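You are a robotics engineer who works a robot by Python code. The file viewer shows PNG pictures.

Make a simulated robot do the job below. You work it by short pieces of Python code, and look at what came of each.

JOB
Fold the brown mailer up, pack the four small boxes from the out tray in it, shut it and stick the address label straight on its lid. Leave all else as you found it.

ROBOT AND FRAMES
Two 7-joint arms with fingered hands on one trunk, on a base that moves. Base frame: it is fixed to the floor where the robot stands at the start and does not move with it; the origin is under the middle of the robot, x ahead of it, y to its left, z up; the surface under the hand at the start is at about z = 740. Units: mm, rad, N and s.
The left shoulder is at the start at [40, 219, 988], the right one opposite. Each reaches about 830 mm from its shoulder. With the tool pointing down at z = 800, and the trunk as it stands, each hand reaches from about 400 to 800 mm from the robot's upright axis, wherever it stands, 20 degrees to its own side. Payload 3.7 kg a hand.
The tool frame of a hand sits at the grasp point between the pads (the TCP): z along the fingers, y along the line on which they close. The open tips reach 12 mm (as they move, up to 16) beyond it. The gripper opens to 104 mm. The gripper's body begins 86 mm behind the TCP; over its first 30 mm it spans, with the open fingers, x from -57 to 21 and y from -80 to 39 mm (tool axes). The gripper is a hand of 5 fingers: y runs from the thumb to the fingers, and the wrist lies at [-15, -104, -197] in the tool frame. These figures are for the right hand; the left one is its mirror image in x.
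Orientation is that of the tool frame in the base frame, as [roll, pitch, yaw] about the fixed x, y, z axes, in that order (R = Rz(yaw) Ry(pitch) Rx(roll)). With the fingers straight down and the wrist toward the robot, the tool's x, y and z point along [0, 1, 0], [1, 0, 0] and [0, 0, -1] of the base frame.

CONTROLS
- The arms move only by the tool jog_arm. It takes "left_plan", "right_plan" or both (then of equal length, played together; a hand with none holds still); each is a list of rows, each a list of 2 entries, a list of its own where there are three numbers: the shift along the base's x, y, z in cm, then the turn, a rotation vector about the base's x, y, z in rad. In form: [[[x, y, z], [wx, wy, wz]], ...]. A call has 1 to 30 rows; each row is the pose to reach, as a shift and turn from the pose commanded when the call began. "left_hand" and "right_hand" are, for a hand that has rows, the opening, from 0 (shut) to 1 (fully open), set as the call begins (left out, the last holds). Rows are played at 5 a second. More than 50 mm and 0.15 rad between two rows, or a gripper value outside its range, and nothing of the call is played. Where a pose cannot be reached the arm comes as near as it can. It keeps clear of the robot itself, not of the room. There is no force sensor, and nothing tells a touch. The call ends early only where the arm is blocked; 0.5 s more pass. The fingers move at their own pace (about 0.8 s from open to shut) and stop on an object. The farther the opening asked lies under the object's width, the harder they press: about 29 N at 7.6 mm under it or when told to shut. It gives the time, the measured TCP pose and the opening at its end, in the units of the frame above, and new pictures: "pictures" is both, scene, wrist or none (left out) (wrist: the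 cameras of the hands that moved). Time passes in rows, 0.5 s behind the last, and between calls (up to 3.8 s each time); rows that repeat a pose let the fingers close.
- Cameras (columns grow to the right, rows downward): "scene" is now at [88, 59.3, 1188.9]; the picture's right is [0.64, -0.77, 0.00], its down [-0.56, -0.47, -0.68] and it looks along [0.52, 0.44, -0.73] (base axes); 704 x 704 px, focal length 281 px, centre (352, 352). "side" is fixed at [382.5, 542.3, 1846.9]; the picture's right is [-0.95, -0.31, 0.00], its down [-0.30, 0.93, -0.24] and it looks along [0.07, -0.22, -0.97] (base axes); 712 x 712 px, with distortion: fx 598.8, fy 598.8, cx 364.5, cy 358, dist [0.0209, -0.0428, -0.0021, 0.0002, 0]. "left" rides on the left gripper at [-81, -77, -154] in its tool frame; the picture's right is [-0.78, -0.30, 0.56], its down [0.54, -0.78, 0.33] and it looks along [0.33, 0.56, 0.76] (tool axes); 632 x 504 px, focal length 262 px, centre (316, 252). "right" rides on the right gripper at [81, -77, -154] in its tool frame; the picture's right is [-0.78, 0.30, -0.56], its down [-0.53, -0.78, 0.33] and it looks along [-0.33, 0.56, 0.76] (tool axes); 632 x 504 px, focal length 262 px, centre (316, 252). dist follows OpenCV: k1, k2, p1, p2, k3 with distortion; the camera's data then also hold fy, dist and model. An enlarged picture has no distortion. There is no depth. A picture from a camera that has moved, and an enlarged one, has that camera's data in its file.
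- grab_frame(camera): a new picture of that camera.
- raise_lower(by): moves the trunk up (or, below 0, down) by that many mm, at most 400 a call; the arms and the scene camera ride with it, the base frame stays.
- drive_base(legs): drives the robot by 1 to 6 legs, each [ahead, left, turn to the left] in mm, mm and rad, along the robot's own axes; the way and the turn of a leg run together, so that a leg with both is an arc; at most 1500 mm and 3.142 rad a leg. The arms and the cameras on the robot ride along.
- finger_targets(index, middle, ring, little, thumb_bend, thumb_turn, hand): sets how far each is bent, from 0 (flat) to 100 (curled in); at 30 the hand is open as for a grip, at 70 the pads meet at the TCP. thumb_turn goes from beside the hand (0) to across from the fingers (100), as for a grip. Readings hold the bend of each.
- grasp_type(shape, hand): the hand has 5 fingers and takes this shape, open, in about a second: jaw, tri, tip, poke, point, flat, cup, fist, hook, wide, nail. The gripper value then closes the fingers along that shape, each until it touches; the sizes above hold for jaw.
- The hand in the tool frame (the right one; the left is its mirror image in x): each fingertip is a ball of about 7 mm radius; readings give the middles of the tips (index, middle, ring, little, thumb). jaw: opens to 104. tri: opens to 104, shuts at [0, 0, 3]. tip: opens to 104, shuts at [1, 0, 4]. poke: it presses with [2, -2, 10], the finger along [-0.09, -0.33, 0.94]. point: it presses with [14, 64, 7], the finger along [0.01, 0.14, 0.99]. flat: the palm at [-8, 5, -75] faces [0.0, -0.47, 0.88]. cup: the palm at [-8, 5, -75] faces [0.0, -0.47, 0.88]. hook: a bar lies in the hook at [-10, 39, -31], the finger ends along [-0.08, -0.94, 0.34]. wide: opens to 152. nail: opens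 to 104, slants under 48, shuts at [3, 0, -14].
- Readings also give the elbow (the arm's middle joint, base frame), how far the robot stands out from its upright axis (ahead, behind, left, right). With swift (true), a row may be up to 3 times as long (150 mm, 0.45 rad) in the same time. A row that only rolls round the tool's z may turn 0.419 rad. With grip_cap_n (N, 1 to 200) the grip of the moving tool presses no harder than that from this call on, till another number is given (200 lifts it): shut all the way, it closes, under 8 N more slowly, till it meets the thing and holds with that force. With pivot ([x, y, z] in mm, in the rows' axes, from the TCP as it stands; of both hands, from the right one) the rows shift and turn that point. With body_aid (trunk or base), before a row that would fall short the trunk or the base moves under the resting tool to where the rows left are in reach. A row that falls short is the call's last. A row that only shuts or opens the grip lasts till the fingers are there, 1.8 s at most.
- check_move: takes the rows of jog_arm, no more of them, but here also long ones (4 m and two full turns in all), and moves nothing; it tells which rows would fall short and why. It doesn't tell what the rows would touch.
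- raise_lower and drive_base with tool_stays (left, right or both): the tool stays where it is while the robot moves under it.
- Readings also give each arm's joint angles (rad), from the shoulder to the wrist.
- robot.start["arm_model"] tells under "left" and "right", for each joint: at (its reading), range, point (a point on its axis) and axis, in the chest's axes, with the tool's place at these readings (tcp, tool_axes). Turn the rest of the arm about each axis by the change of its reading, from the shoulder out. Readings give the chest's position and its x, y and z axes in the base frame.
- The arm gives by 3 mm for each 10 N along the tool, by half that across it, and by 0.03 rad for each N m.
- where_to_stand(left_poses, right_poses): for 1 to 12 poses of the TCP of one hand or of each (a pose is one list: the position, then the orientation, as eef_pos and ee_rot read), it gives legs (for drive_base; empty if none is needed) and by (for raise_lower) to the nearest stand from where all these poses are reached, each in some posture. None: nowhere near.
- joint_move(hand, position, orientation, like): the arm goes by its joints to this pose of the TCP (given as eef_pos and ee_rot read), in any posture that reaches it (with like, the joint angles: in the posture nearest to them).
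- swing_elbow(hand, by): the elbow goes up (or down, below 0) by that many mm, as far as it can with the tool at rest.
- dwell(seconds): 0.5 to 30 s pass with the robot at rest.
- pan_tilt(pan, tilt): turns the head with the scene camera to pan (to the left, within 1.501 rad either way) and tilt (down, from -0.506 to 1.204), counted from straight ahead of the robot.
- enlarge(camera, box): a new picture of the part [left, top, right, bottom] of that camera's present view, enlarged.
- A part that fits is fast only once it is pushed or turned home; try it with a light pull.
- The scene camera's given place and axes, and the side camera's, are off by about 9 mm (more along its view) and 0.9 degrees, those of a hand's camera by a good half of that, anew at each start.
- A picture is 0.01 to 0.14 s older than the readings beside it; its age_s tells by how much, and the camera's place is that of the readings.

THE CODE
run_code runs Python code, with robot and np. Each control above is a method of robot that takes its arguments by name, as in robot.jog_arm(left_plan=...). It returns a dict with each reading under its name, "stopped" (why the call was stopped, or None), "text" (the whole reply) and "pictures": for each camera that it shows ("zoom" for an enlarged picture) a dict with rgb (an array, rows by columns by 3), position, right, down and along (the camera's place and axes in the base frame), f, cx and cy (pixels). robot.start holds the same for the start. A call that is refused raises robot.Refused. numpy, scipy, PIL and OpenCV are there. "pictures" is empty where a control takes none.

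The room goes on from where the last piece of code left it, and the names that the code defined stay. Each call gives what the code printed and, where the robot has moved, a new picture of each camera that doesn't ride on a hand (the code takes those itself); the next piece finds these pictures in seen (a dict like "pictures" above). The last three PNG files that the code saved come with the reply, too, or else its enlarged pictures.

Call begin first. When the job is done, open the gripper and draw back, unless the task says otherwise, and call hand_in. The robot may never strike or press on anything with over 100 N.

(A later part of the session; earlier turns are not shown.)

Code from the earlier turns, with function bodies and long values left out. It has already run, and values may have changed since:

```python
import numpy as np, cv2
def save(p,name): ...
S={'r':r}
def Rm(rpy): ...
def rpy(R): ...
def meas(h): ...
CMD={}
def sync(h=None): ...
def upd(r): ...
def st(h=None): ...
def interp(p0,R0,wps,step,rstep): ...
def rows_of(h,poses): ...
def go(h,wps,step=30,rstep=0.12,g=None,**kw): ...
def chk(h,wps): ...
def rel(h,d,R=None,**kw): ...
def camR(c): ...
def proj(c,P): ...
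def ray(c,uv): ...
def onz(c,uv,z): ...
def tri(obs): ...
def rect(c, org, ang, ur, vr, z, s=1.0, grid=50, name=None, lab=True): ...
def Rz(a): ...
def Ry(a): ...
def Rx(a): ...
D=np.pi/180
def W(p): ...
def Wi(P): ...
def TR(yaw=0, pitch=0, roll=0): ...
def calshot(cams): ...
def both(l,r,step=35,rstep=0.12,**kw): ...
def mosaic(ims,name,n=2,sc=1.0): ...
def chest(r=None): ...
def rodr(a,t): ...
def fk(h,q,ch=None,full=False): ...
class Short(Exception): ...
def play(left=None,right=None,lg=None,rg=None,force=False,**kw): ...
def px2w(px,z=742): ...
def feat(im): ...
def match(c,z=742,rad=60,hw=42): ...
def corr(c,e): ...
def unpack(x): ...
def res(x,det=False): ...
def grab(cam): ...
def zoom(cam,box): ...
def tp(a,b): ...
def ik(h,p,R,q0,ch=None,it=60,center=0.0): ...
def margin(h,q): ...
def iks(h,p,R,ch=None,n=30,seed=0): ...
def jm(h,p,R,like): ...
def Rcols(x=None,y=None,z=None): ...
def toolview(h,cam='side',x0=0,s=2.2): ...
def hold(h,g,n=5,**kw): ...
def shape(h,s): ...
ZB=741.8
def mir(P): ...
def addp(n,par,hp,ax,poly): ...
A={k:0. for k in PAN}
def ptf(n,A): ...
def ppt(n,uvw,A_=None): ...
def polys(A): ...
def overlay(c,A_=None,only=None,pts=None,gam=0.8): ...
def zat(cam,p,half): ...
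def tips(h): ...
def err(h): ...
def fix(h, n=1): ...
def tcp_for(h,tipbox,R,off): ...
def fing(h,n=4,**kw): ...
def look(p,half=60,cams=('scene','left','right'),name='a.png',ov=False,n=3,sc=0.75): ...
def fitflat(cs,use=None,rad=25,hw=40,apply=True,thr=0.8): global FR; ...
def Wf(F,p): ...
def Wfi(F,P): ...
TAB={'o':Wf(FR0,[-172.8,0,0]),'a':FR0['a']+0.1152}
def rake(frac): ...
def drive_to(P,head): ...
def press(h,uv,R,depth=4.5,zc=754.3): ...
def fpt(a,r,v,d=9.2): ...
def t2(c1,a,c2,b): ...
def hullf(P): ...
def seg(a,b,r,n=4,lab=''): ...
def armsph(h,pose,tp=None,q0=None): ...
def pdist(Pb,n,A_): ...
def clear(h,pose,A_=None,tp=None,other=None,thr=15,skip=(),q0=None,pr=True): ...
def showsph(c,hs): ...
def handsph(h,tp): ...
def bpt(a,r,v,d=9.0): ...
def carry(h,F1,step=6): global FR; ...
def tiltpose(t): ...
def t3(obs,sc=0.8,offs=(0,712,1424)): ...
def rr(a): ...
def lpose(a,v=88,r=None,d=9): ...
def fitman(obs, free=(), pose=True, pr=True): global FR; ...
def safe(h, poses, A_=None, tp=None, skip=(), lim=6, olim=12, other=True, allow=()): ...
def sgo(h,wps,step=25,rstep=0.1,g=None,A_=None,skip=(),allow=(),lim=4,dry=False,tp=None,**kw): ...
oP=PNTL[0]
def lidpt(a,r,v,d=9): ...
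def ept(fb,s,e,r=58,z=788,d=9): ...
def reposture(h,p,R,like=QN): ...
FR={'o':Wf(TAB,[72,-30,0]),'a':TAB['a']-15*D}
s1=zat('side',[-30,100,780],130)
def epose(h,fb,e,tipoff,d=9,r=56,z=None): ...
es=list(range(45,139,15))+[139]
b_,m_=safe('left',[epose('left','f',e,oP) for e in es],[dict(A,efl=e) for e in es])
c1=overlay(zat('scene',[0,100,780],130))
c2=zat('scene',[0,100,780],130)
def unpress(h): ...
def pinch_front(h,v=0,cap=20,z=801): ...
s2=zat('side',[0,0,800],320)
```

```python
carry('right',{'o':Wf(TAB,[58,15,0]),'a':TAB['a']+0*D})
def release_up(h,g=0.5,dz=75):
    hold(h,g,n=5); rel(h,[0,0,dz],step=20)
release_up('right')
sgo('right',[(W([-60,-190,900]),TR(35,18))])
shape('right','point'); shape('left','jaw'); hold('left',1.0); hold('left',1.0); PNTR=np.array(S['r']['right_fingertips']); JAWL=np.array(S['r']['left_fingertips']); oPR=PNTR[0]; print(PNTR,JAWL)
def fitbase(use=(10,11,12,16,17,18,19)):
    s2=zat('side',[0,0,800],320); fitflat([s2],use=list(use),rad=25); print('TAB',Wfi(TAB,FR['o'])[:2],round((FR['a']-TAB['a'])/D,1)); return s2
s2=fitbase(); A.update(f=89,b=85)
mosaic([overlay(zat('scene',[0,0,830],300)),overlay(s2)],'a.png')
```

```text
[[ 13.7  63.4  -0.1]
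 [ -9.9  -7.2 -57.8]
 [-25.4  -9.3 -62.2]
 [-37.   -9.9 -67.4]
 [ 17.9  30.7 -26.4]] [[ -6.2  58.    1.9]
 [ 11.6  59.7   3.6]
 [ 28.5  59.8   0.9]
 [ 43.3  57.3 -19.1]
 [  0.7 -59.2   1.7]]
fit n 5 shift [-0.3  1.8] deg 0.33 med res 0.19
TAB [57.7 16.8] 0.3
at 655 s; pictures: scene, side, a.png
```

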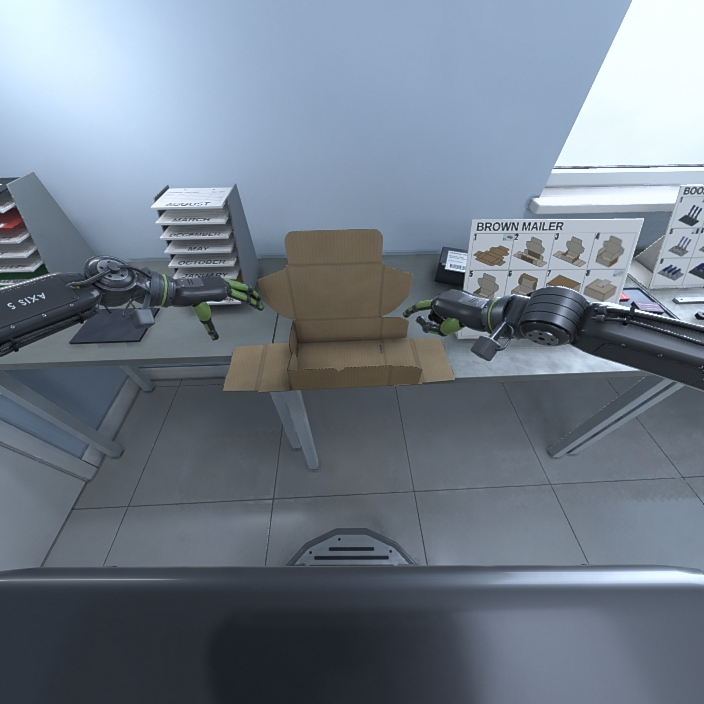

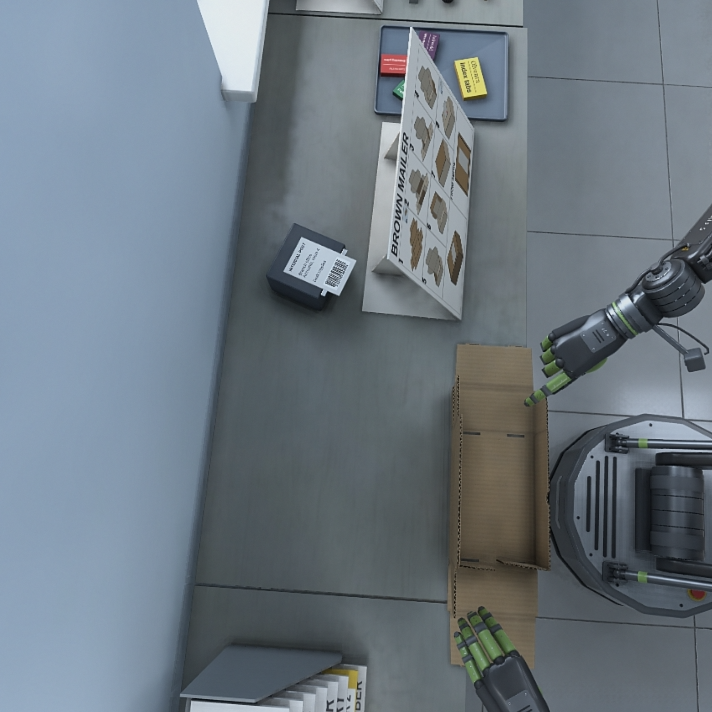

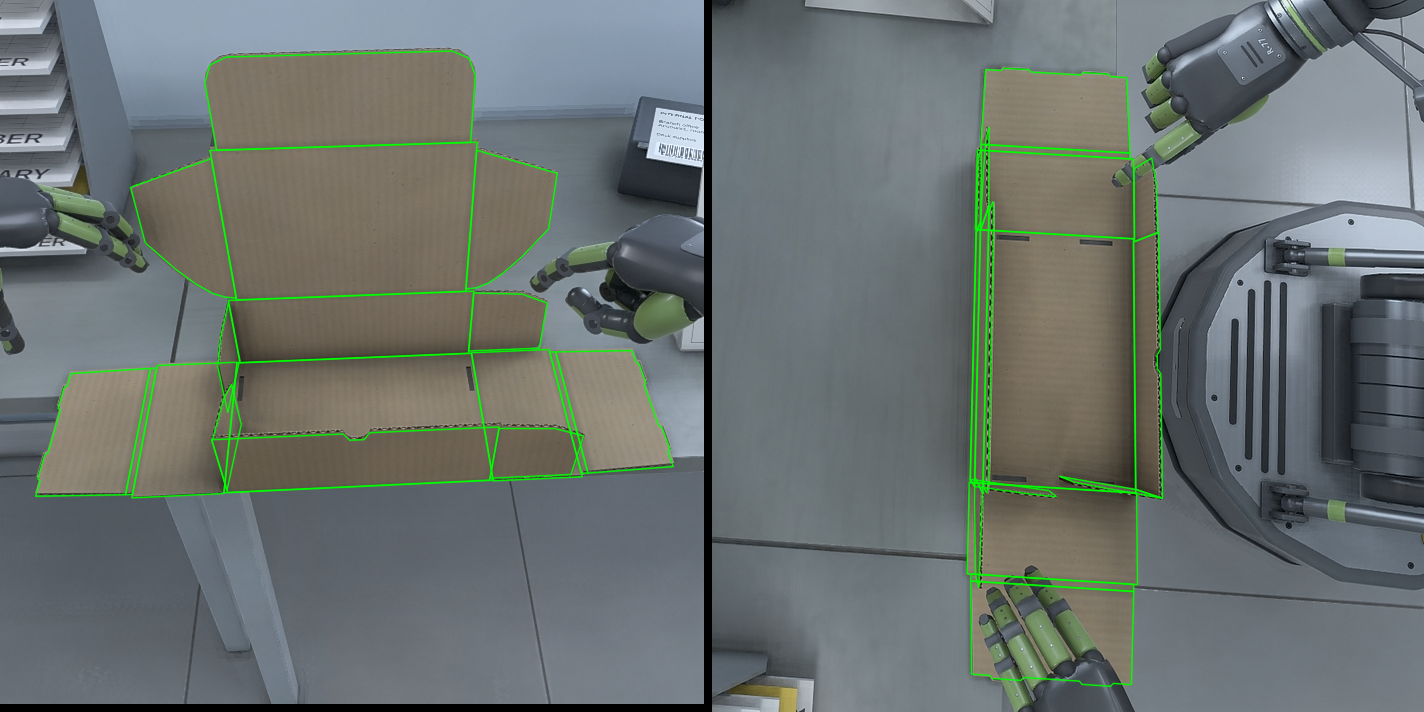

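```python
sgo('left',[(W([-90,200,930]),TR(-45,10))]); sgo('right',[(W([-130,-190,930]),TR(35,15))])
drive_to(W([-475,-10,0]),FR['a']+3*D); print(S['r']['chest position'])
def hold_base(h,v,u=-8,depth=7.3,yaw=72):
    s=-1 if h=='left' else 1
    sgo(h,[(W([u,v,880]),TR(s*yaw,0.5)),(W([u,v,767]),None)]); fix(h)
    go(h,(W([u,v,754.3-depth]),None),step=6); print('hold',err(h),tips(h)[:,2])
hold_base('left',22)
def epose(h,fb,e,tipoff,d=9,r=56,z=None):
    s=1 if h=='left' else -1
    if z is None: z=np.interp(e,[0,60,100],[757,757,764])
    yaw=np.interp(e,[0,40,90,135],[-80,-76,-60,-50]) if fb=='b' else np.interp(e,[0,40,90,135],[-35,-45,-65,-78])
    return tcp_for(h,ept(fb,s,e,r,z,d),TR(s*yaw,np.interp(e,[0,90],[10,18]) if fb=='b' else 18),tipoff)
es=list(range(0,136,15))
for fb in 'bf':
    P=[epose('right',fb,e,oPR) for e in es]
    print(fb,safe('right',P,[dict(A,**{'e'+fb+'r':e}) for e in es])); print(chk('right',P).split('\n')[0])
```

```text
robot at [-477.9   -9.7 1104.7] 3.335577537737646
[-292.3, 330.9, 1104.7]
hold [-2.3 -0.4  5.8] [751.9 751.  753.2 773.2 750. ]
b (['card', 'ebr'], 'ebr-f0 -4@0; card-palm 5@1; sr-tip0 6@1; table-tip0 10@0; base-tip0 12@6')
every row is in reach
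f (['efr'], 'efr-tip0 -0@0; sr-tip0 6@1; table-tip0 10@1; base-tip0 12@6; rr-th 18@4; ir-th 19@4')
every row is in reach
at 670 s; pictures: scene, side
```

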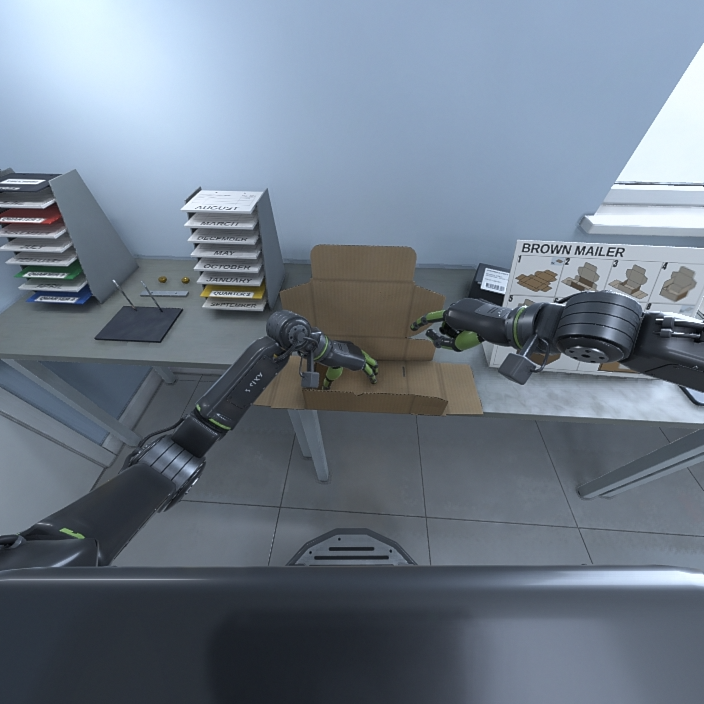

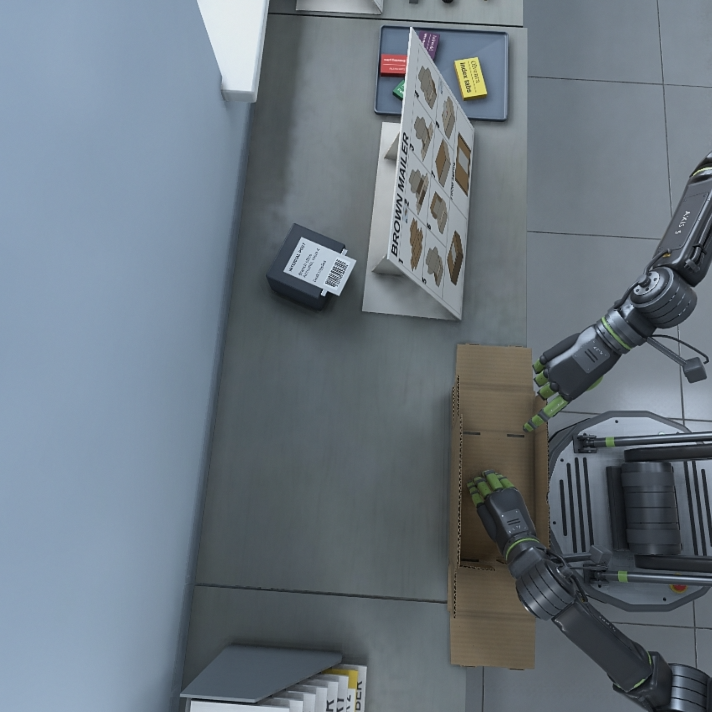

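```python
sgo('right',[tcp_for('right',[-105,-185,870],TR(35,18),oPR),tcp_for('right',[-105,-175,800],TR(35,18),oPR),epose('right','f',0,oPR,d=20)]); fix('right')
play(right=[epose('right','f',e,oPR) for e in np.arange(-4,40.1,4)]); e1=tips('right')[0]-np.array(ept('f',-1,40,56,757)); print(err('right'),e1)
s1=zat('side',[-30,-100,780],130)
if np.linalg.norm(e1)<6:
    play(right=[epose('right','f',e,oPR) for e in np.arange(44,134.1,4.5)]); print(err('right'),tips('right')[0],np.round(ept('f',-1,134,56,764)))
    play(right=[epose('right','f',e,oPR) for e in np.arange(126,60,-8)]); A['efr']=90
def epose(h,fb,e,tipoff,d=9,r=56,z=None):
    s=1 if h=='left' else -1
    if z is None: z=np.interp(e,[0,60,100],[757,757,764])
    yaw=np.interp(e,[0,40,90,135],[-76,-72,-58,-50]) if fb=='b' else np.interp(e,[0,40,90,135],[-35,-45,-65,-78])
    return tcp_for(h,ept(fb,s,e,r,z,d),TR(s*yaw,np.interp(e,[20,90],[-3,18]) if fb=='b' else 18),tipoff)
P=[epose('right','b',e,oPR) for e in es]; print(safe('right',P,[dict(A,ebr=e) for e in es]))
print(safe('right',[epose('right','b',0,oPR,d=20)]))
s2=zat('side',[0,-80,780],160); c2=zat('scene',[0,-100,780],130)
mosaic([overlay(s1,dict(A,efr=38)),overlay(c2),overlay(s2)],'a.png',n=3,sc=0.8)
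```

```text
Traceback (most recent call last):
  File "code72", line 2, in <module>
    sgo('right',[tcp_for('right',[-105,-185,870],TR(35,18),oPR),tcp_for('right',[-105,-175,800],TR(35,18),oPR),epose('right','f',0,oPR,d=20)]); fix('right')
    ~~~^^^^^^^^^^^^^^^^^^^^^^^^^^^^^^^^^^^^^^^^^^^^^^^^^^^^^^^^^^^^^^^^^^^^^^^^^^^^^^^^^^^^^^^^^^^^^^^^^^^^^^^^^^^^^^^^^^^^^^^^^^^^^^^^^^^^^^^
  File "code52", line 29, in sgo
    return play(**{h:poses,('lg' if h=='left' else 'rg'):g},**kw)
  File "code14", line 13, in play
    if 'fall short' in t: raise Short('chunk %d: '%i+t.split('\n')[0]+' | '+' | '.join(l for l in t.split('\n')[1:] if 'short' in l))
                          ^^^^^^^^^^^^^^^^^^^^^^^^^^^^^^^^^^^^^^^^^^^^^^^^^^^^^^^^^^^^^^^^^^^^^^^^^^^^^^^^^^^^^^^^^^^^^^^^^^^^^^^^^^^
Short: chunk 0: right hand would fall short: row 5, 6, 7, 8 (row 5: joint 4 at its end (1 is at the shoulder); short by 10.0 mm and 0.017 rad; another posture of the arm reaches the last pose; with body_aid the robot looks for a place from which the rows are in reach) |
at 672 s; pictures: scene, side
```

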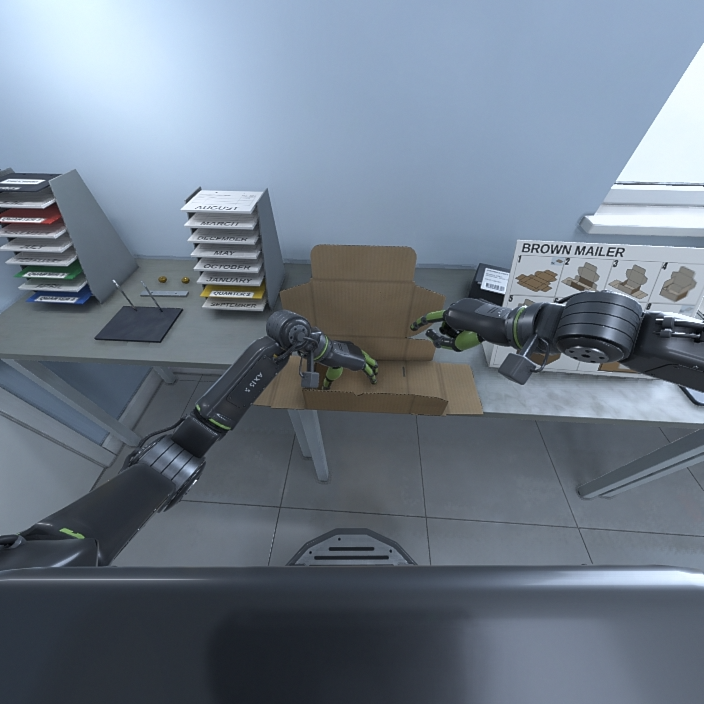

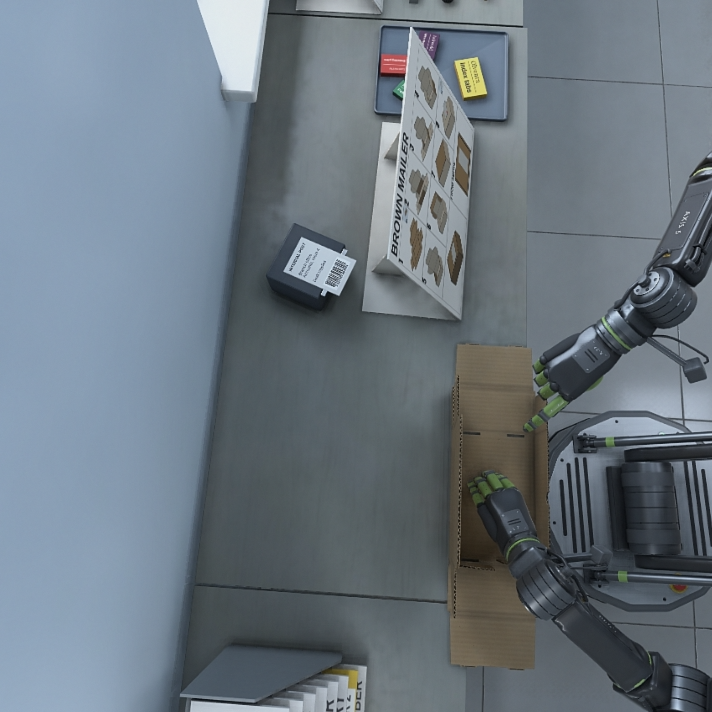

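```python
def epose(h,fb,e,tipoff,d=9,r=56,z=None):
    s=1 if h=='left' else -1
    if z is None: z=np.interp(e,[0,60,100],[757,757,764])
    yaw=np.interp(e,[0,40,90,135],[-76,-72,-58,-50]) if fb=='b' else np.interp(e,[0,40,90,135],[-46,-50,-65,-78])
    return tcp_for(h,ept(fb,s,e,r,z,d),TR(s*yaw,np.interp(e,[20,90],[-3,18]) if fb=='b' else 18),tipoff)
print(safe('right',[epose('right','f',e,oPR) for e in es],[dict(A,efr=e) for e in es]))
sgo('right',[tcp_for('right',[-100,-185,870],TR(55,15),oPR),tcp_for('right',[-102,-175,790],TR(50,18),oPR),epose('right','f',0,oPR,d=20)]); fix('right')
play(right=[epose('right','f',e,oPR) for e in np.arange(-4,40.1,4)]); e1=tips('right')[0]-np.array(ept('f',-1,40,56,757)); print(err('right'),e1)
s1=zat('side',[-30,-100,780],130)
if np.linalg.norm(e1)<6:
    play(right=[epose('right','f',e,oPR) for e in np.arange(44,134.1,4.5)]); print(err('right'),tips('right')[0],np.round(ept('f',-1,134,56,764)))
    play(right=[epose('right','f',e,oPR) for e in np.arange(126,60,-8)]); A['efr']=90
P=[epose('right','b',e,oPR) for e in es]; print(safe('right',P,[dict(A,ebr=e) for e in es]))
print(safe('right',[epose('right','b',0,oPR,d=20)]))
s2=zat('side',[0,-80,780],160); c2=zat('scene',[0,-100,780],130)
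mosaic([overlay(s1,dict(A,efr=38)),overlay(c2),overlay(s2)],'a.png',n=3,sc=0.8)
```

```text
(['efr'], 'efr-tip0 -0@0; sr-tip0 6@1; table-tip0 10@1; base-tip0 12@6; rr-th 18@4; ir-th 18@4')
[ 1.3 -0.6  0.3] [ 1.2 -0.7  0.7]
[ 1.7  0.4 -0.2] [-28.1 -81.9 763.9] [-30. -82. 764.]
(['efr', 'ebr'], 'efr-th -7@9; ebr-f0 -4@0; sr-tip0 6@1; table-tip0 10@0; base-tip0 12@6')
(['ebr'], 'ebr-tip4 5@0; table-tip0 10@0; sr-tip0 16@0')
at 689 s; pictures: scene, side, a.png
```

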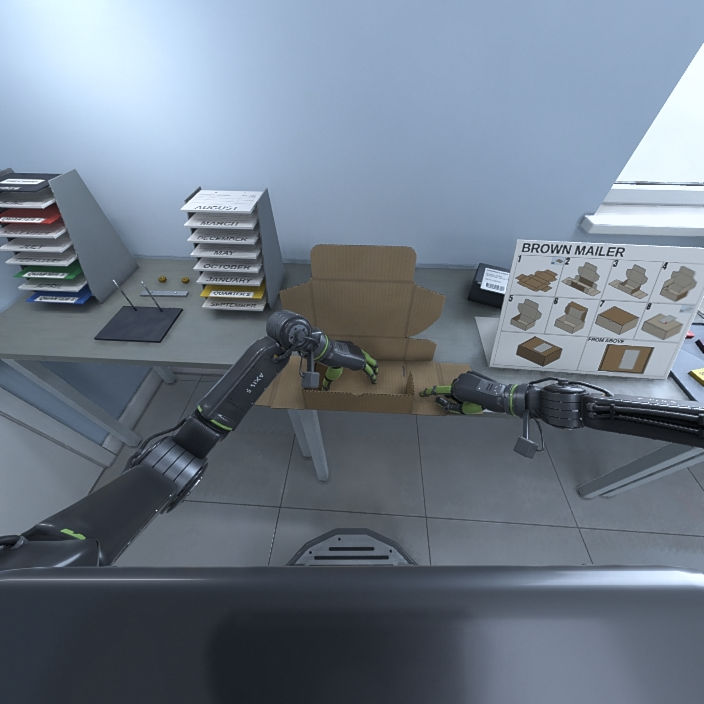

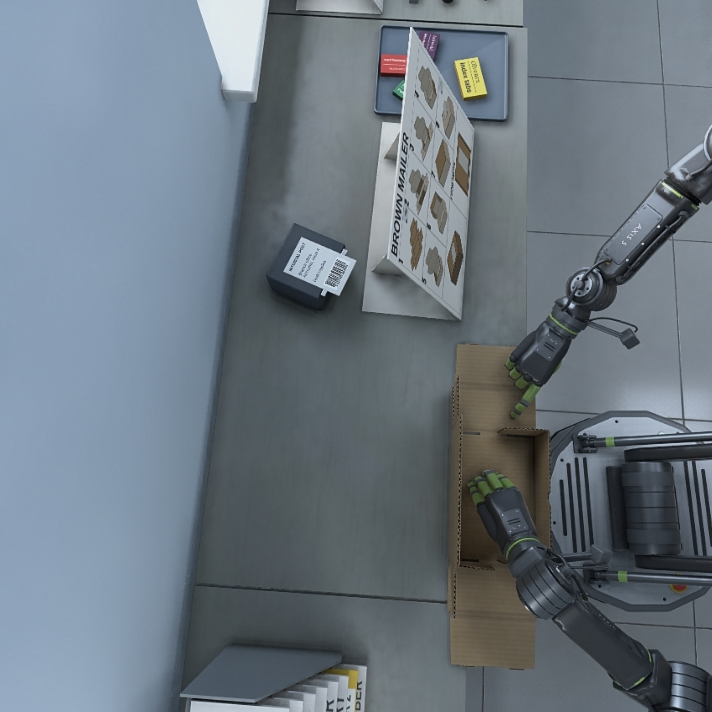

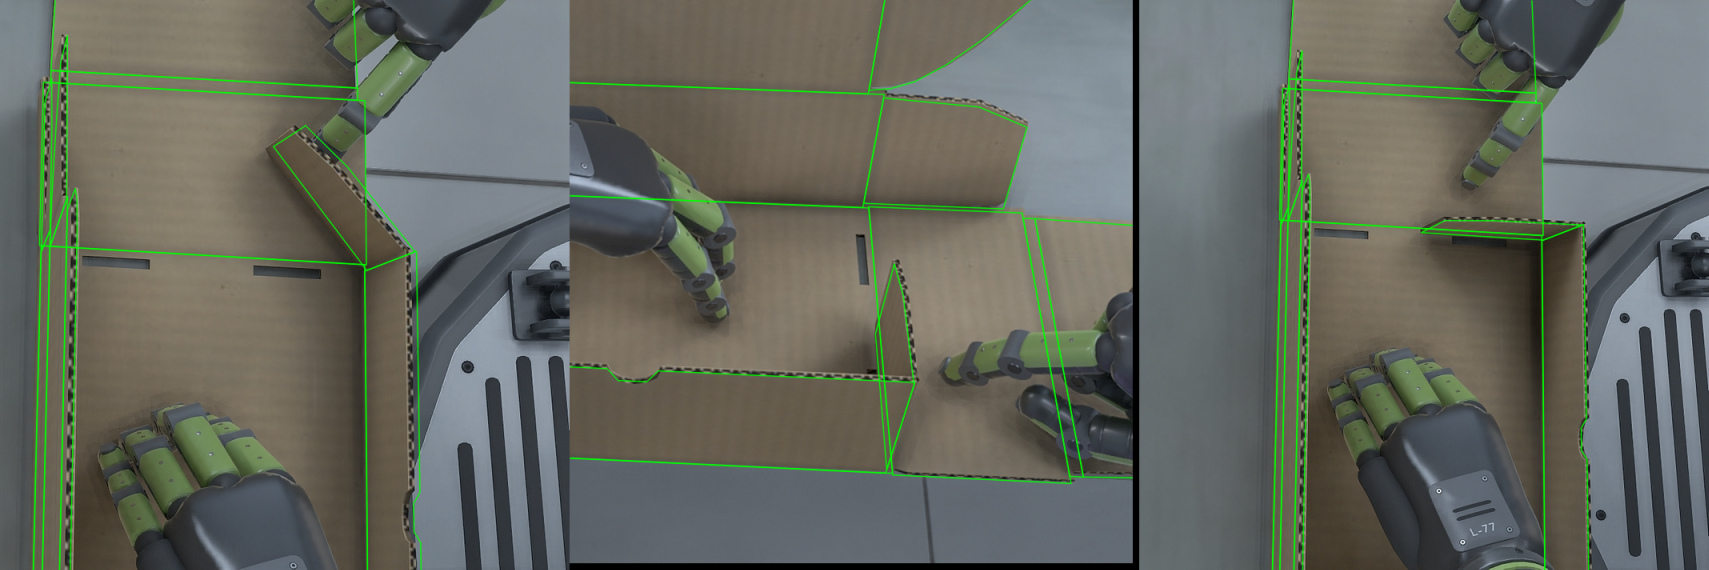

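```python
def eposeB(e,d=9):
    z=np.interp(e,[0,60,100],[757,757,764])
    return tcp_for('right',ept('b',-1,e,56,z,d),TR(np.interp(e,[0,40,90,135],[78,74,70,70]),np.interp(e,[20,90],[-3,18])),oPR)
b_,m_=safe('right',[eposeB(e) for e in es],[dict(A,ebr=e) for e in es]); print(b_,m_)
if set(b_)<= {'ebr'}:
    sgo('right',[tcp_for('right',[0,-205,770],TR(65,10),oPR),tcp_for('right',[60,-215,765],TR(72,0),oPR),tcp_for('right',[97,-205,760],TR(76,-3),oPR),eposeB(0,20)],step=15); fix('right')
    play(right=[eposeB(e) for e in np.arange(-4,40.1,4)]); e1=tips('right')[0]-np.array(ept('b',-1,40,56,757)); print(err('right'),e1)
    s1=zat('side',[0,-100,780],130)
    if np.linalg.norm(e1)<6:
        play(right=[eposeB(e) for e in np.arange(44,134.1,4.5)]); print(err('right'),tips('right')[0],np.round(ept('b',-1,134,56,764)))
        play(right=[eposeB(e) for e in np.arange(126,60,-8)]); A['ebr']=90
    s2=zat('side',[0,0,780],200); c2=zat('scene',[0,0,780],200)
    mosaic([overlay(s1,dict(A,ebr=38)),overlay(c2),overlay(s2)],'a.png',n=3,sc=0.8)
```

```text
['ebr'] ebr-f0 -4@0; sr-tip0 6@1; efr-th 9@9; table-tip0 10@0; base-tip0 12@6; wr-f3 19@9
right near: card-palm -3@13; ebr-tip4 6@16; sr-tip0 9@0; table-tip0 10@16; ir-tip0 13@11; rr-tip0 14@12
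Traceback (most recent call last):
  File "code74", line 7, in <module>
    sgo('right',[tcp_for('right',[0,-205,770],TR(65,10),oPR),tcp_for('right',[60,-215,765],TR(72,0),oPR),tcp_for('right',[97,-205,760],TR(76,-3),oPR),eposeB(0,20)],step=15); fix('right')
    ~~~^^^^^^^^^^^^^^^^^^^^^^^^^^^^^^^^^^^^^^^^^^^^^^^^^^^^^^^^^^^^^^^^^^^^^^^^^^^^^^^^^^^^^^^^^^^^^^^^^^^^^^^^^^^^^^^^^^^^^^^^^^^^^^^^^^^^^^^^^^^^^^^^^^^^^^^^^^^^^^^^^^^^^
  File "code52", line 28, in sgo
    if bad: raise Short('unsafe '+str(bad))
            ^^^^^^^^^^^^^^^^^^^^^^^^^^^^^^^
Short: unsafe ['card']
at 689 s; pictures: none, as the robot has not moved
```

```python
sgo('right',[tcp_for('right',[0,-185,790],TR(65,10),oPR),tcp_for('right',[45,-192,828],TR(72,0),oPR),tcp_for('right',[98,-192,828],TR(78,-3),oPR),tcp_for('right',[99,-176,800],TR(78,-3),oPR),eposeB(0,20)],step=12,lim=2); fix('right')
play(right=[eposeB(e) for e in np.arange(-4,40.1,4)]); e1=tips('right')[0]-np.array(ept('b',-1,40,56,757)); print(err('right'),e1)
s1=zat('side',[0,-100,780],130)
if np.linalg.norm(e1)<6:
    play(right=[eposeB(e) for e in np.arange(44,134.1,4.5)]); print(err('right'),tips('right')[0],np.round(ept('b',-1,134,56,764)))
    play(right=[eposeB(e) for e in np.arange(126,60,-8)]); A['ebr']=90
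s2=zat('side',[0,0,780],200); c2=zat('scene',[0,0,780],200)
mosaic([overlay(s1,dict(A,ebr=38)),overlay(c2),overlay(s2)],'a.png',n=3,sc=0.8)
```

```text
[-0.9  1.2 -0.5] [-0.8  1.1 -0.2]
[-0.3  0.7  0.3] [ 29.8 -81.6 764.4] [ 30. -82. 764.]
at 708 s; pictures: scene, side, a.png
```

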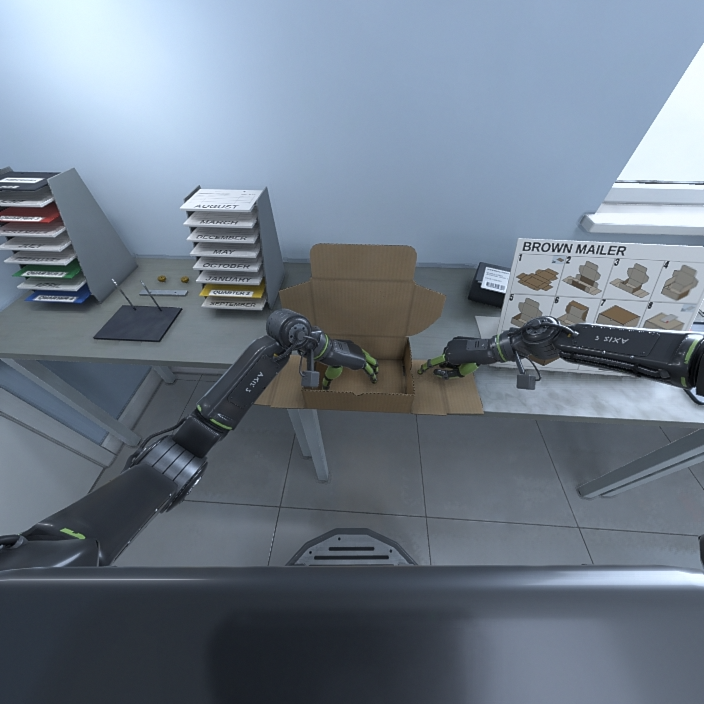

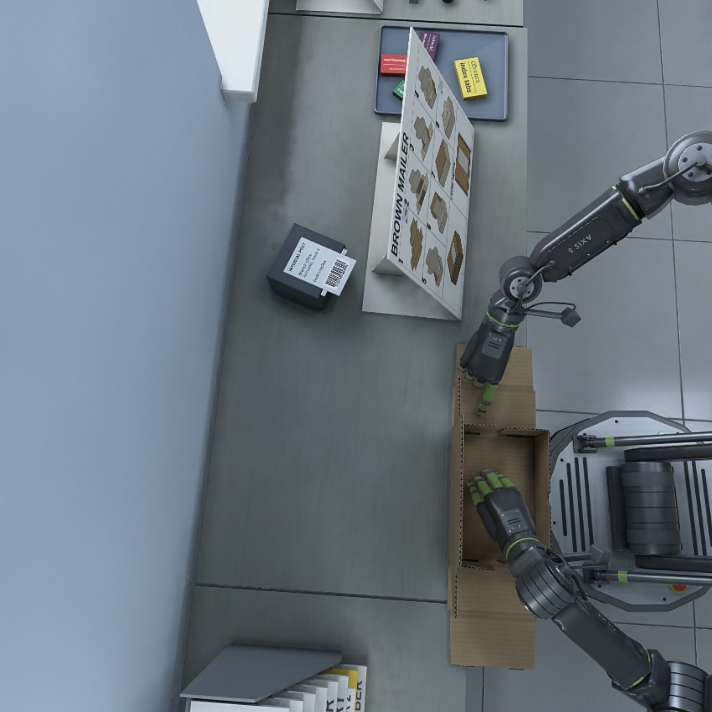

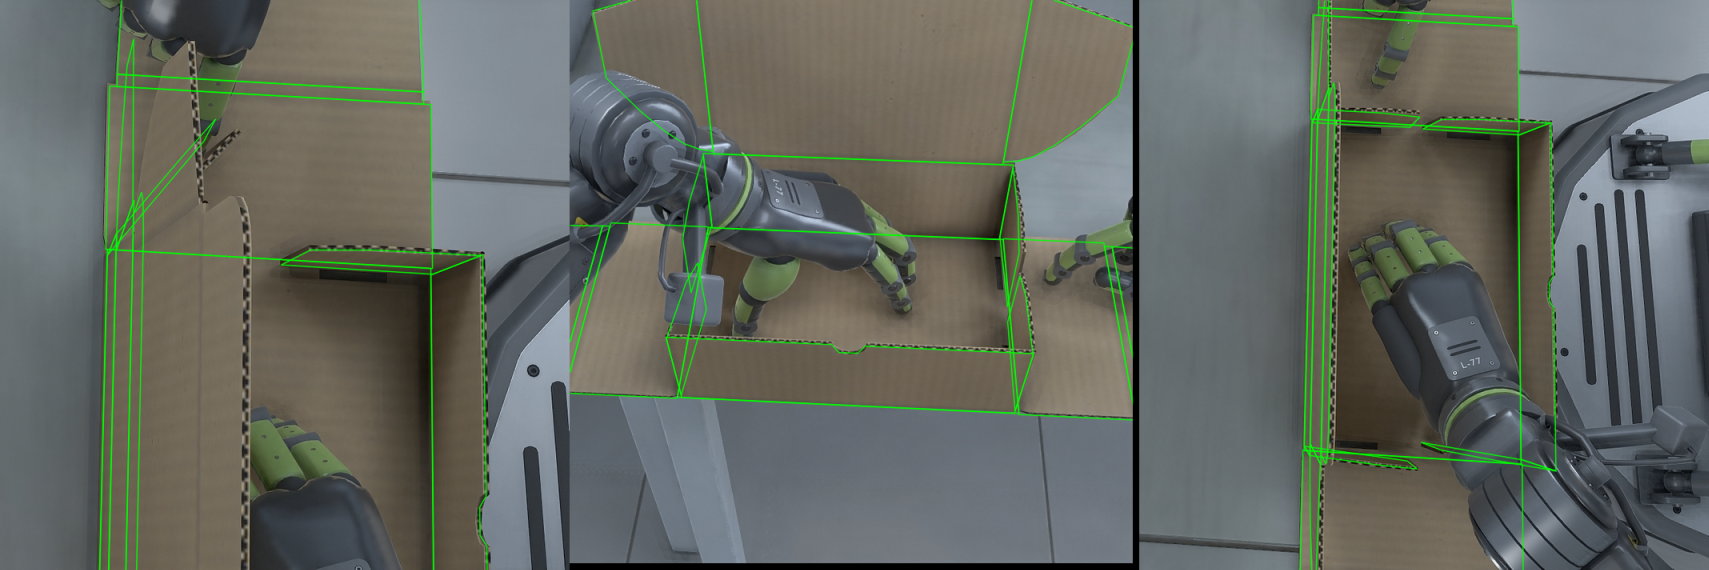

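```python
A.update(ebr=85,b=86,f=89)
def spt(s,a,u,r=66,d=9):
    a=a*D; return [u,s*(117.8+r*np.cos(a)+d*np.sin(a)),ZB+r*np.sin(a)-d*np.cos(a)]
def poseA(h,a,tipoff,u0=-69):
    s=1 if h=='left' else -1
    u=np.interp(a,[10,30,60,80],[u0,-58,-30,-15]); yaw=np.interp(a,[10,30,60],[12,40,60]); pit=np.interp(a,[0,30,60],[45,42,35])
    return tcp_for(h,spt(s,a,u),TR(-s*yaw,pit),tipoff)
aa=[0,5,10,15,20,30,45,60,75,90]
for a in aa: print(a,safe('right',[poseA('right',a,oPR)],[dict(A,sr=a)]))
print(chk('right',[poseA('right',a,oPR) for a in aa]).split('\n')[0])
```

```text
0 (['sr', 'rr'], 'sr-f0 -5@0; rr-f0 3@0; table-tip0 4@0; ir-f0 8@0')
5 (['sr', 'rr'], 'sr-f0 -5@0; rr-f0 2@0; table-tip0 4@0; ir-f0 7@0')
10 (['sr', 'rr', 'ir'], 'sr-f0 -5@0; rr-f0 1@0; table-tip0 4@0; ir-f0 6@0')
15 (['sr', 'rr', 'ir'], 'sr-f0 -8@0; rr-f0 -3@0; table-tip0 2@0; ir-f0 2@0')
20 (['sr', 'rr', 'ir'], 'sr-f0 -10@0; rr-f0 -7@0; ir-f0 -1@0; table-tip0 7@0')
30 (['sr', 'rr', 'ir'], 'ir-f0 -7@0; rr-f0 -7@0; sr-f0 -6@0; table-tip0 18@0')
45 (['sr', 'rr', 'ir'], 'rr-f0 -3@0; ir-f0 -2@0; sr-f0 -2@0')
60 (['sr', 'rr', 'ir'], 'sr-tip0 1@0; rr-f0 2@0; ir-f0 2@0')
75 (['sr', 'rr'], 'sr-tip0 1@0; rr-f0 5@0; ir-f0 6@0')
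90 (['efr', 'sr'], 'sr-tip0 1@0; efr-tip0 4@0; rr-f0 7@0; ir-f0 11@0; ebr-tip0 18@0')
every row is in reach
at 710 s; pictures: scene, side
```

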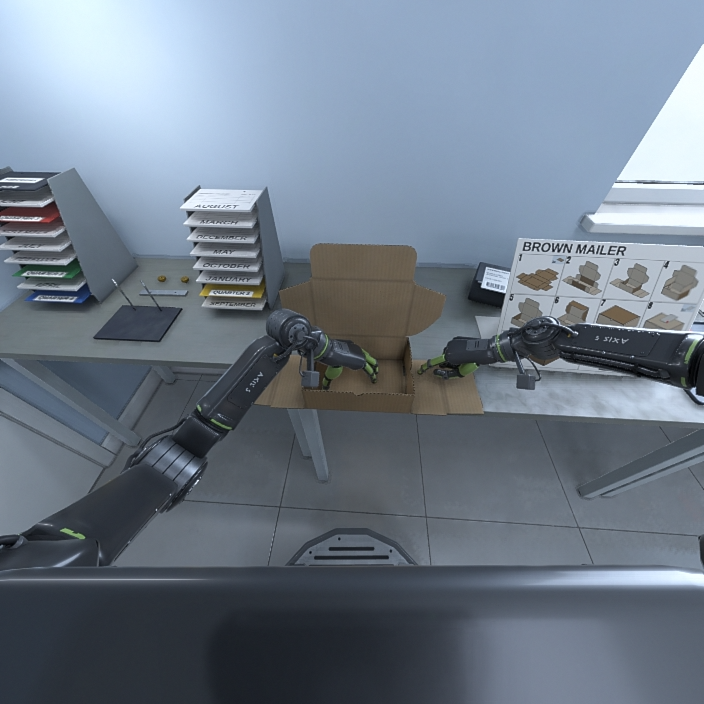

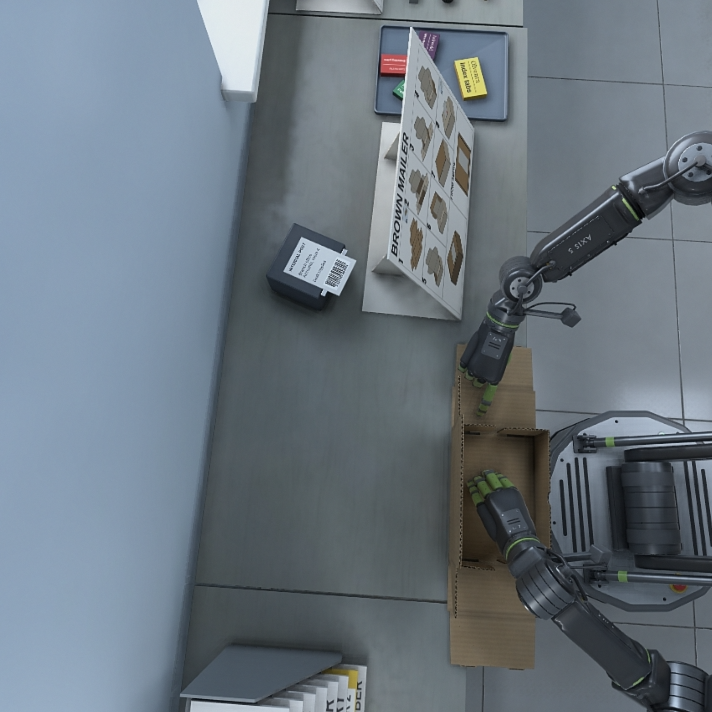

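```python
def poseA(h,a,tipoff,u0=-69):
    s=1 if h=='left' else -1
    u=np.interp(a,[15,35,60,80],[u0,-62,-32,-12]); yaw=np.interp(a,[10,35,60],[22,42,60]); pit=np.interp(a,[15,35,60],[55,48,35])
    return tcp_for(h,spt(s,a,u),TR(-s*yaw,pit),tipoff)
sgo('right',[tcp_for('right',[20,-190,790],TR(70,18),oPR),tcp_for('right',[-60,-200,800],TR(55,25),oPR)],allow=('sr',))
unpress('left'); hold('left',0.75,n=4); go('left',(W([-8,38,765]),TR(-72,0.5)),step=10); go('left',(W([-8,38,747]),None),step=6); print(err('left'),tips('left'))
sgo('right',[tcp_for('right',[-105,-190,780],TR(45,35),oPR),tcp_for('right',[-100,-184,722],TR(22,55),oPR)],step=20); print(fix('right')); st('right')
go('right',tcp_for('right',[-69,-184,722],TR(22,55),oPR),step=8); print(tips('right')[0])
play(right=[poseA('right',a,oPR) for a in np.arange(-6,30.1,3)]); print(err('right'),tips('right')[0],np.round(spt(-1,30,-64)))
A['sr']=30; s2=zat('side',[0,-130,780],200); c2=zat('scene',[0,-130,780],200)
mosaic([overlay(c2),overlay(s2)],'a.png')
```

```text
[-1.9 -1.8  7.1] [[ -0.6 -10.  750.5]
 [ 14.7  -2.9 750.3]
 [ 31.4  -0.2 754.1]
 [ 46.    3.9 769.9]
 [-24.3  81.2 751.5]]
[ 0.8  1.2 -1.7]
right pos [ 96.1 223.4 668.3] err [ 0.5  1.4 -1.7] rerr [0.001, 0.004, 0.002] w 95.9 q [0.328, 1.023, -1.703, 1.735, 1.482, 1.271, -0.646] elb [-55.1, -98.2, 931.7]
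[ -70.6 -182.   720.1]
[ 0.6  2.2 -2.7] [ -62.9 -178.   762.6] [ -64. -179.  767.]
at 727 s; pictures: scene, side, a.png
```

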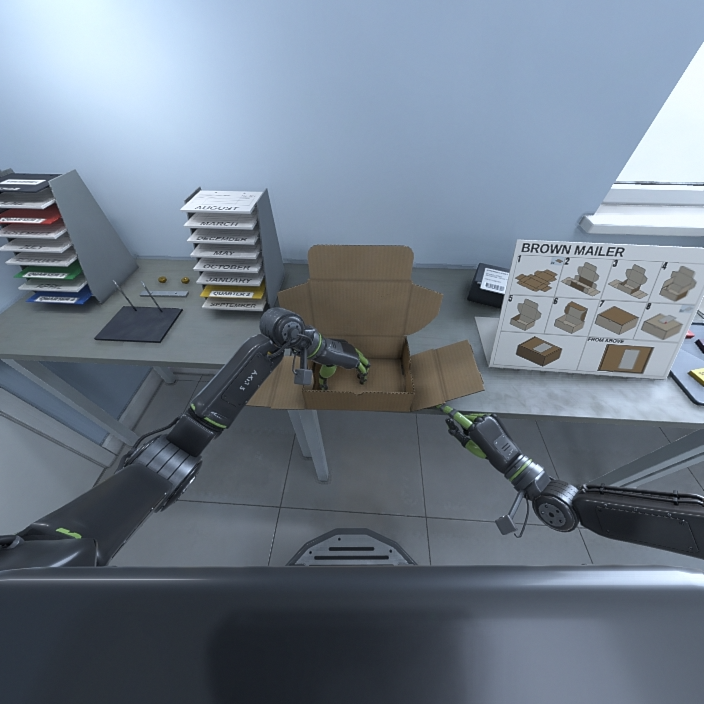

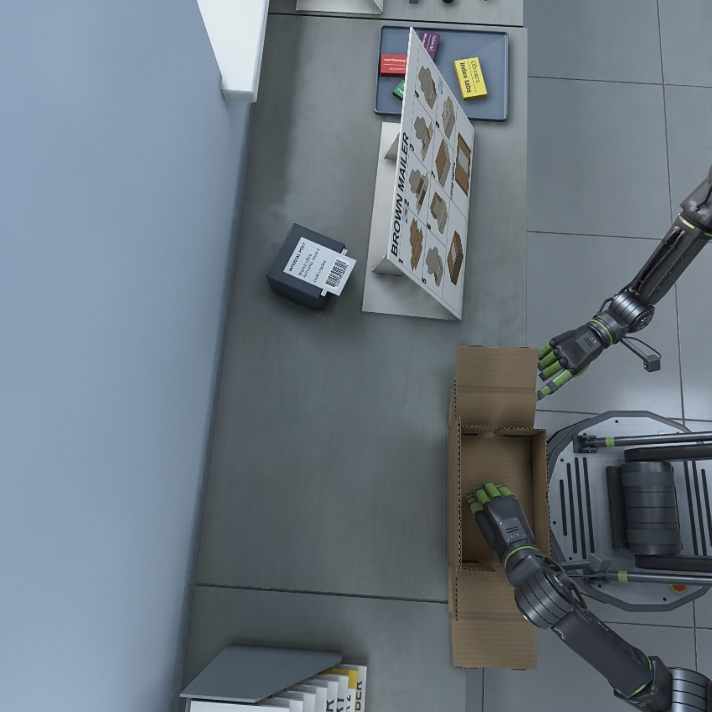

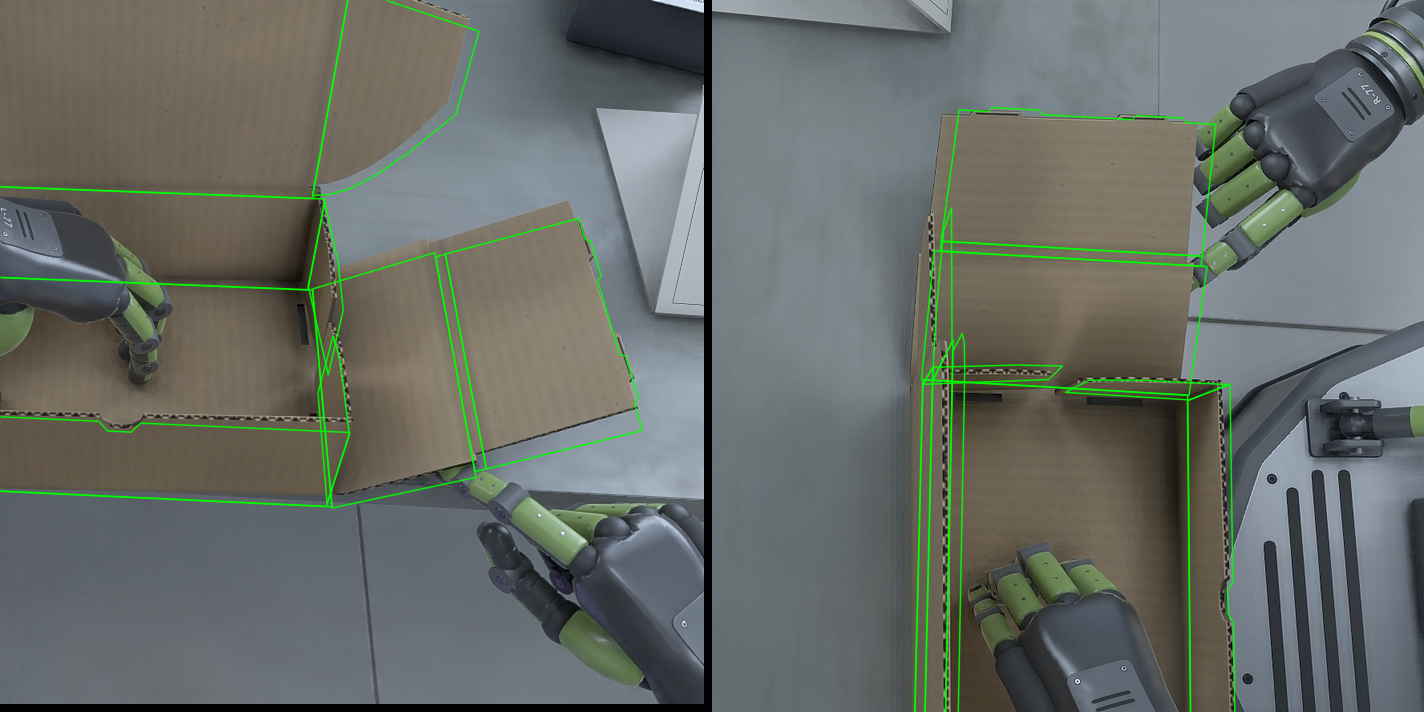

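```python
FR={'o':W([4,2,0]),'a':FR['a']+1.0*D}
def poseA(h,a,tipoff,u0=-69,r=66):
    s=1 if h=='left' else -1
    u=np.interp(a,[15,26,34,60,80],[u0,-62,-45,-25,-10]); yaw=np.interp(a,[10,30,60],[22,45,62]); pit=np.interp(a,[15,35,60],[55,55,38])
    return tcp_for(h,spt(s,a,u,r),TR(-s*yaw,pit),tipoff)
aa=list(np.arange(26,80.1,3)); b_,m_=safe('right',[poseA('right',a,oPR) for a in aa],[dict(A,sr=a) for a in aa]); print(b_,m_)
if set(b_)<={'sr','rr','ir','efr','ebr'}:
    play(right=[poseA('right',a,oPR) for a in aa]); print(err('right'),tips('right')[0],np.round(spt(-1,80,-10)))
A['sr']=78; s2=fitbase((10,12,16,17,18,19)); c2=zat('scene',[0,-60,800],200); s2=zat('side',[0,-60,800],200)
mosaic([overlay(c2),overlay(s2)],'a.png')
```

```text
['sr', 'rr', 'ir'] rr-f0 -3@0; sr-f0 -3@0; ir-f0 -1@0; table-f3 1@1; efr-tip0 15@18; ebr-tip0 17@18
[ 0.1  1.2 -1.4] [  -9.5 -138.   803.3] [ -10. -138.  805.]
fit n 2 shift [0.1 2.7] deg 2.01 med res 0.15
TAB [61.7 21.5] 3.3
at 731 s; pictures: scene, side, a.png
```

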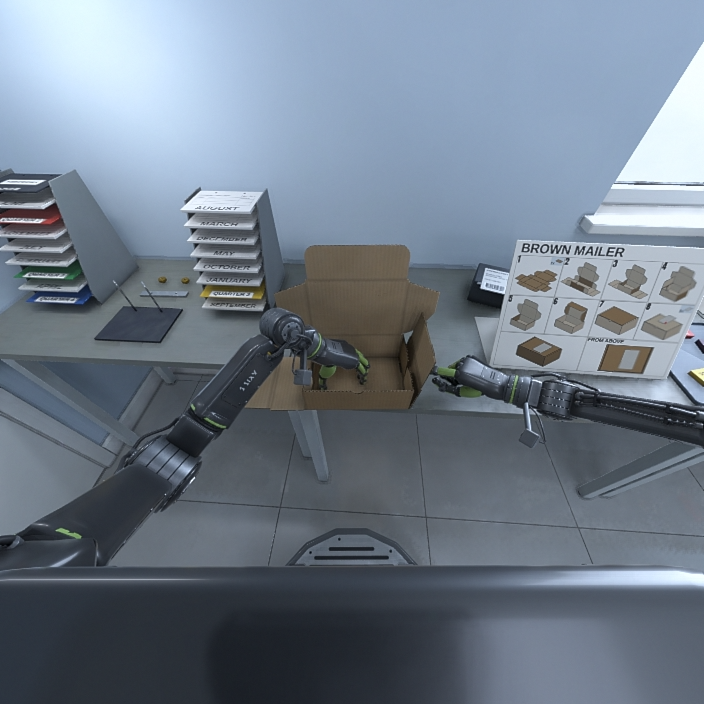

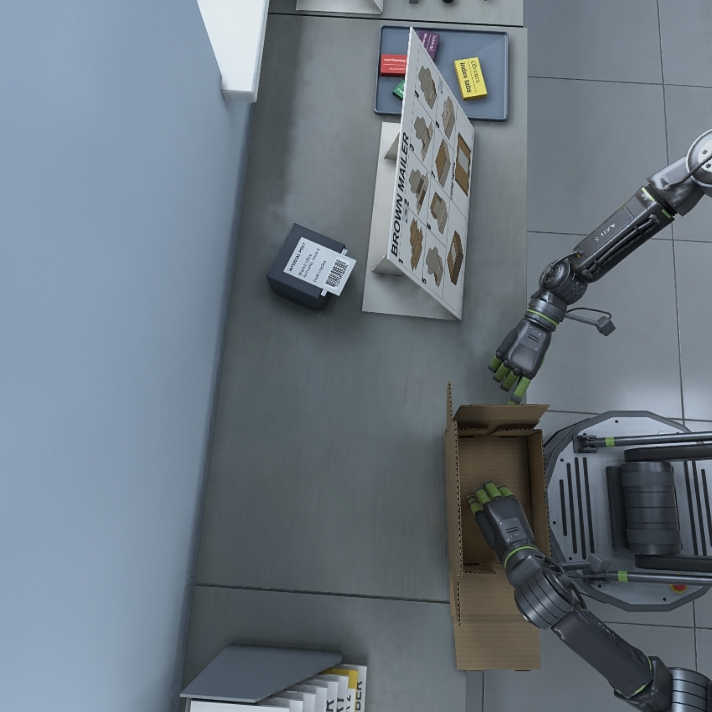

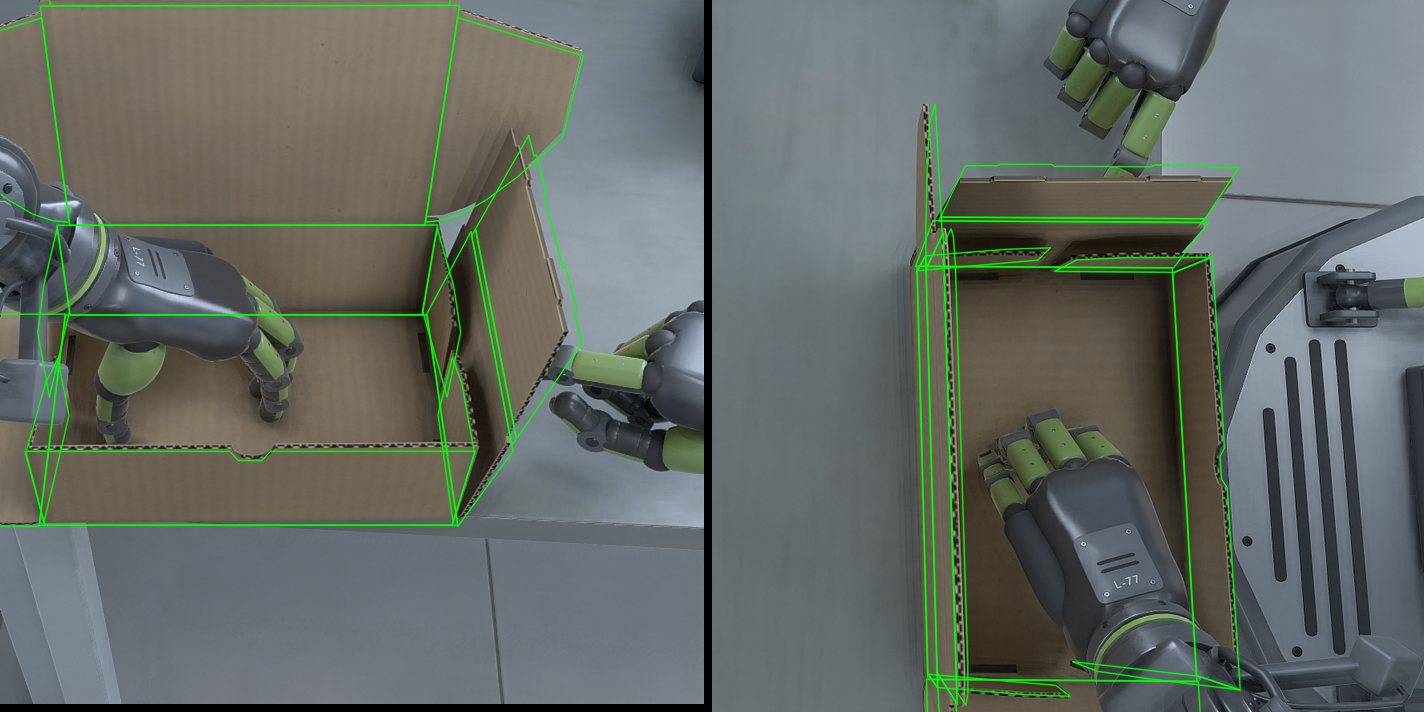

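```python
play(right=[poseA('right',a,oPR) for a in (83,86,89,91)]); print(err('right'),tips('right')[0])
c1=zat('scene',[0,-90,810],130)
play(right=[poseA('right',a,oPR) for a in np.arange(85,39,-5)])
A['sr']=55
go('right',[(CMD['right'][0]+W([-25,-60,10])-W([0,0,0]),None),(W([-70,-320,860]),TR(65,40))],step=20)
shape('right','jaw'); hold('right',0.61,n=5); J61=np.array(S['r']['right_fingertips']); print(J61)
s2=fitbase((10,12,16,17,18,19)); c2=zat('scene',[0,-100,800],200); s2=zat('side',[0,-100,800],200)
mosaic([overlay(c1,dict(A,sr=90)),overlay(c2),overlay(s2)],'a.png',n=3,sc=0.8); print(tips('left'))
```

```text
[-0.1 -1.2  0.3] [ -10.6 -128.7  806.9]
[[  5.2  38.5   3.6]
 [-10.3  39.    3.4]
 [-27.7  39.1  -0.5]
 [-42.1  41.6 -11.8]
 [  0.4 -39.8   2.7]]
fit n 3 shift [2.8 2. ] deg 0.6 med res 0.2
TAB [64.4 23.6] 3.9
[[ -6.7 -14.4 749.5]
 [  9.2  -9.3 750.6]
 [ 26.2  -8.5 753.3]
 [ 41.1  -5.3 769. ]
 [-23.7  75.8 750.3]]
at 742 s; pictures: scene, side, a.png
```

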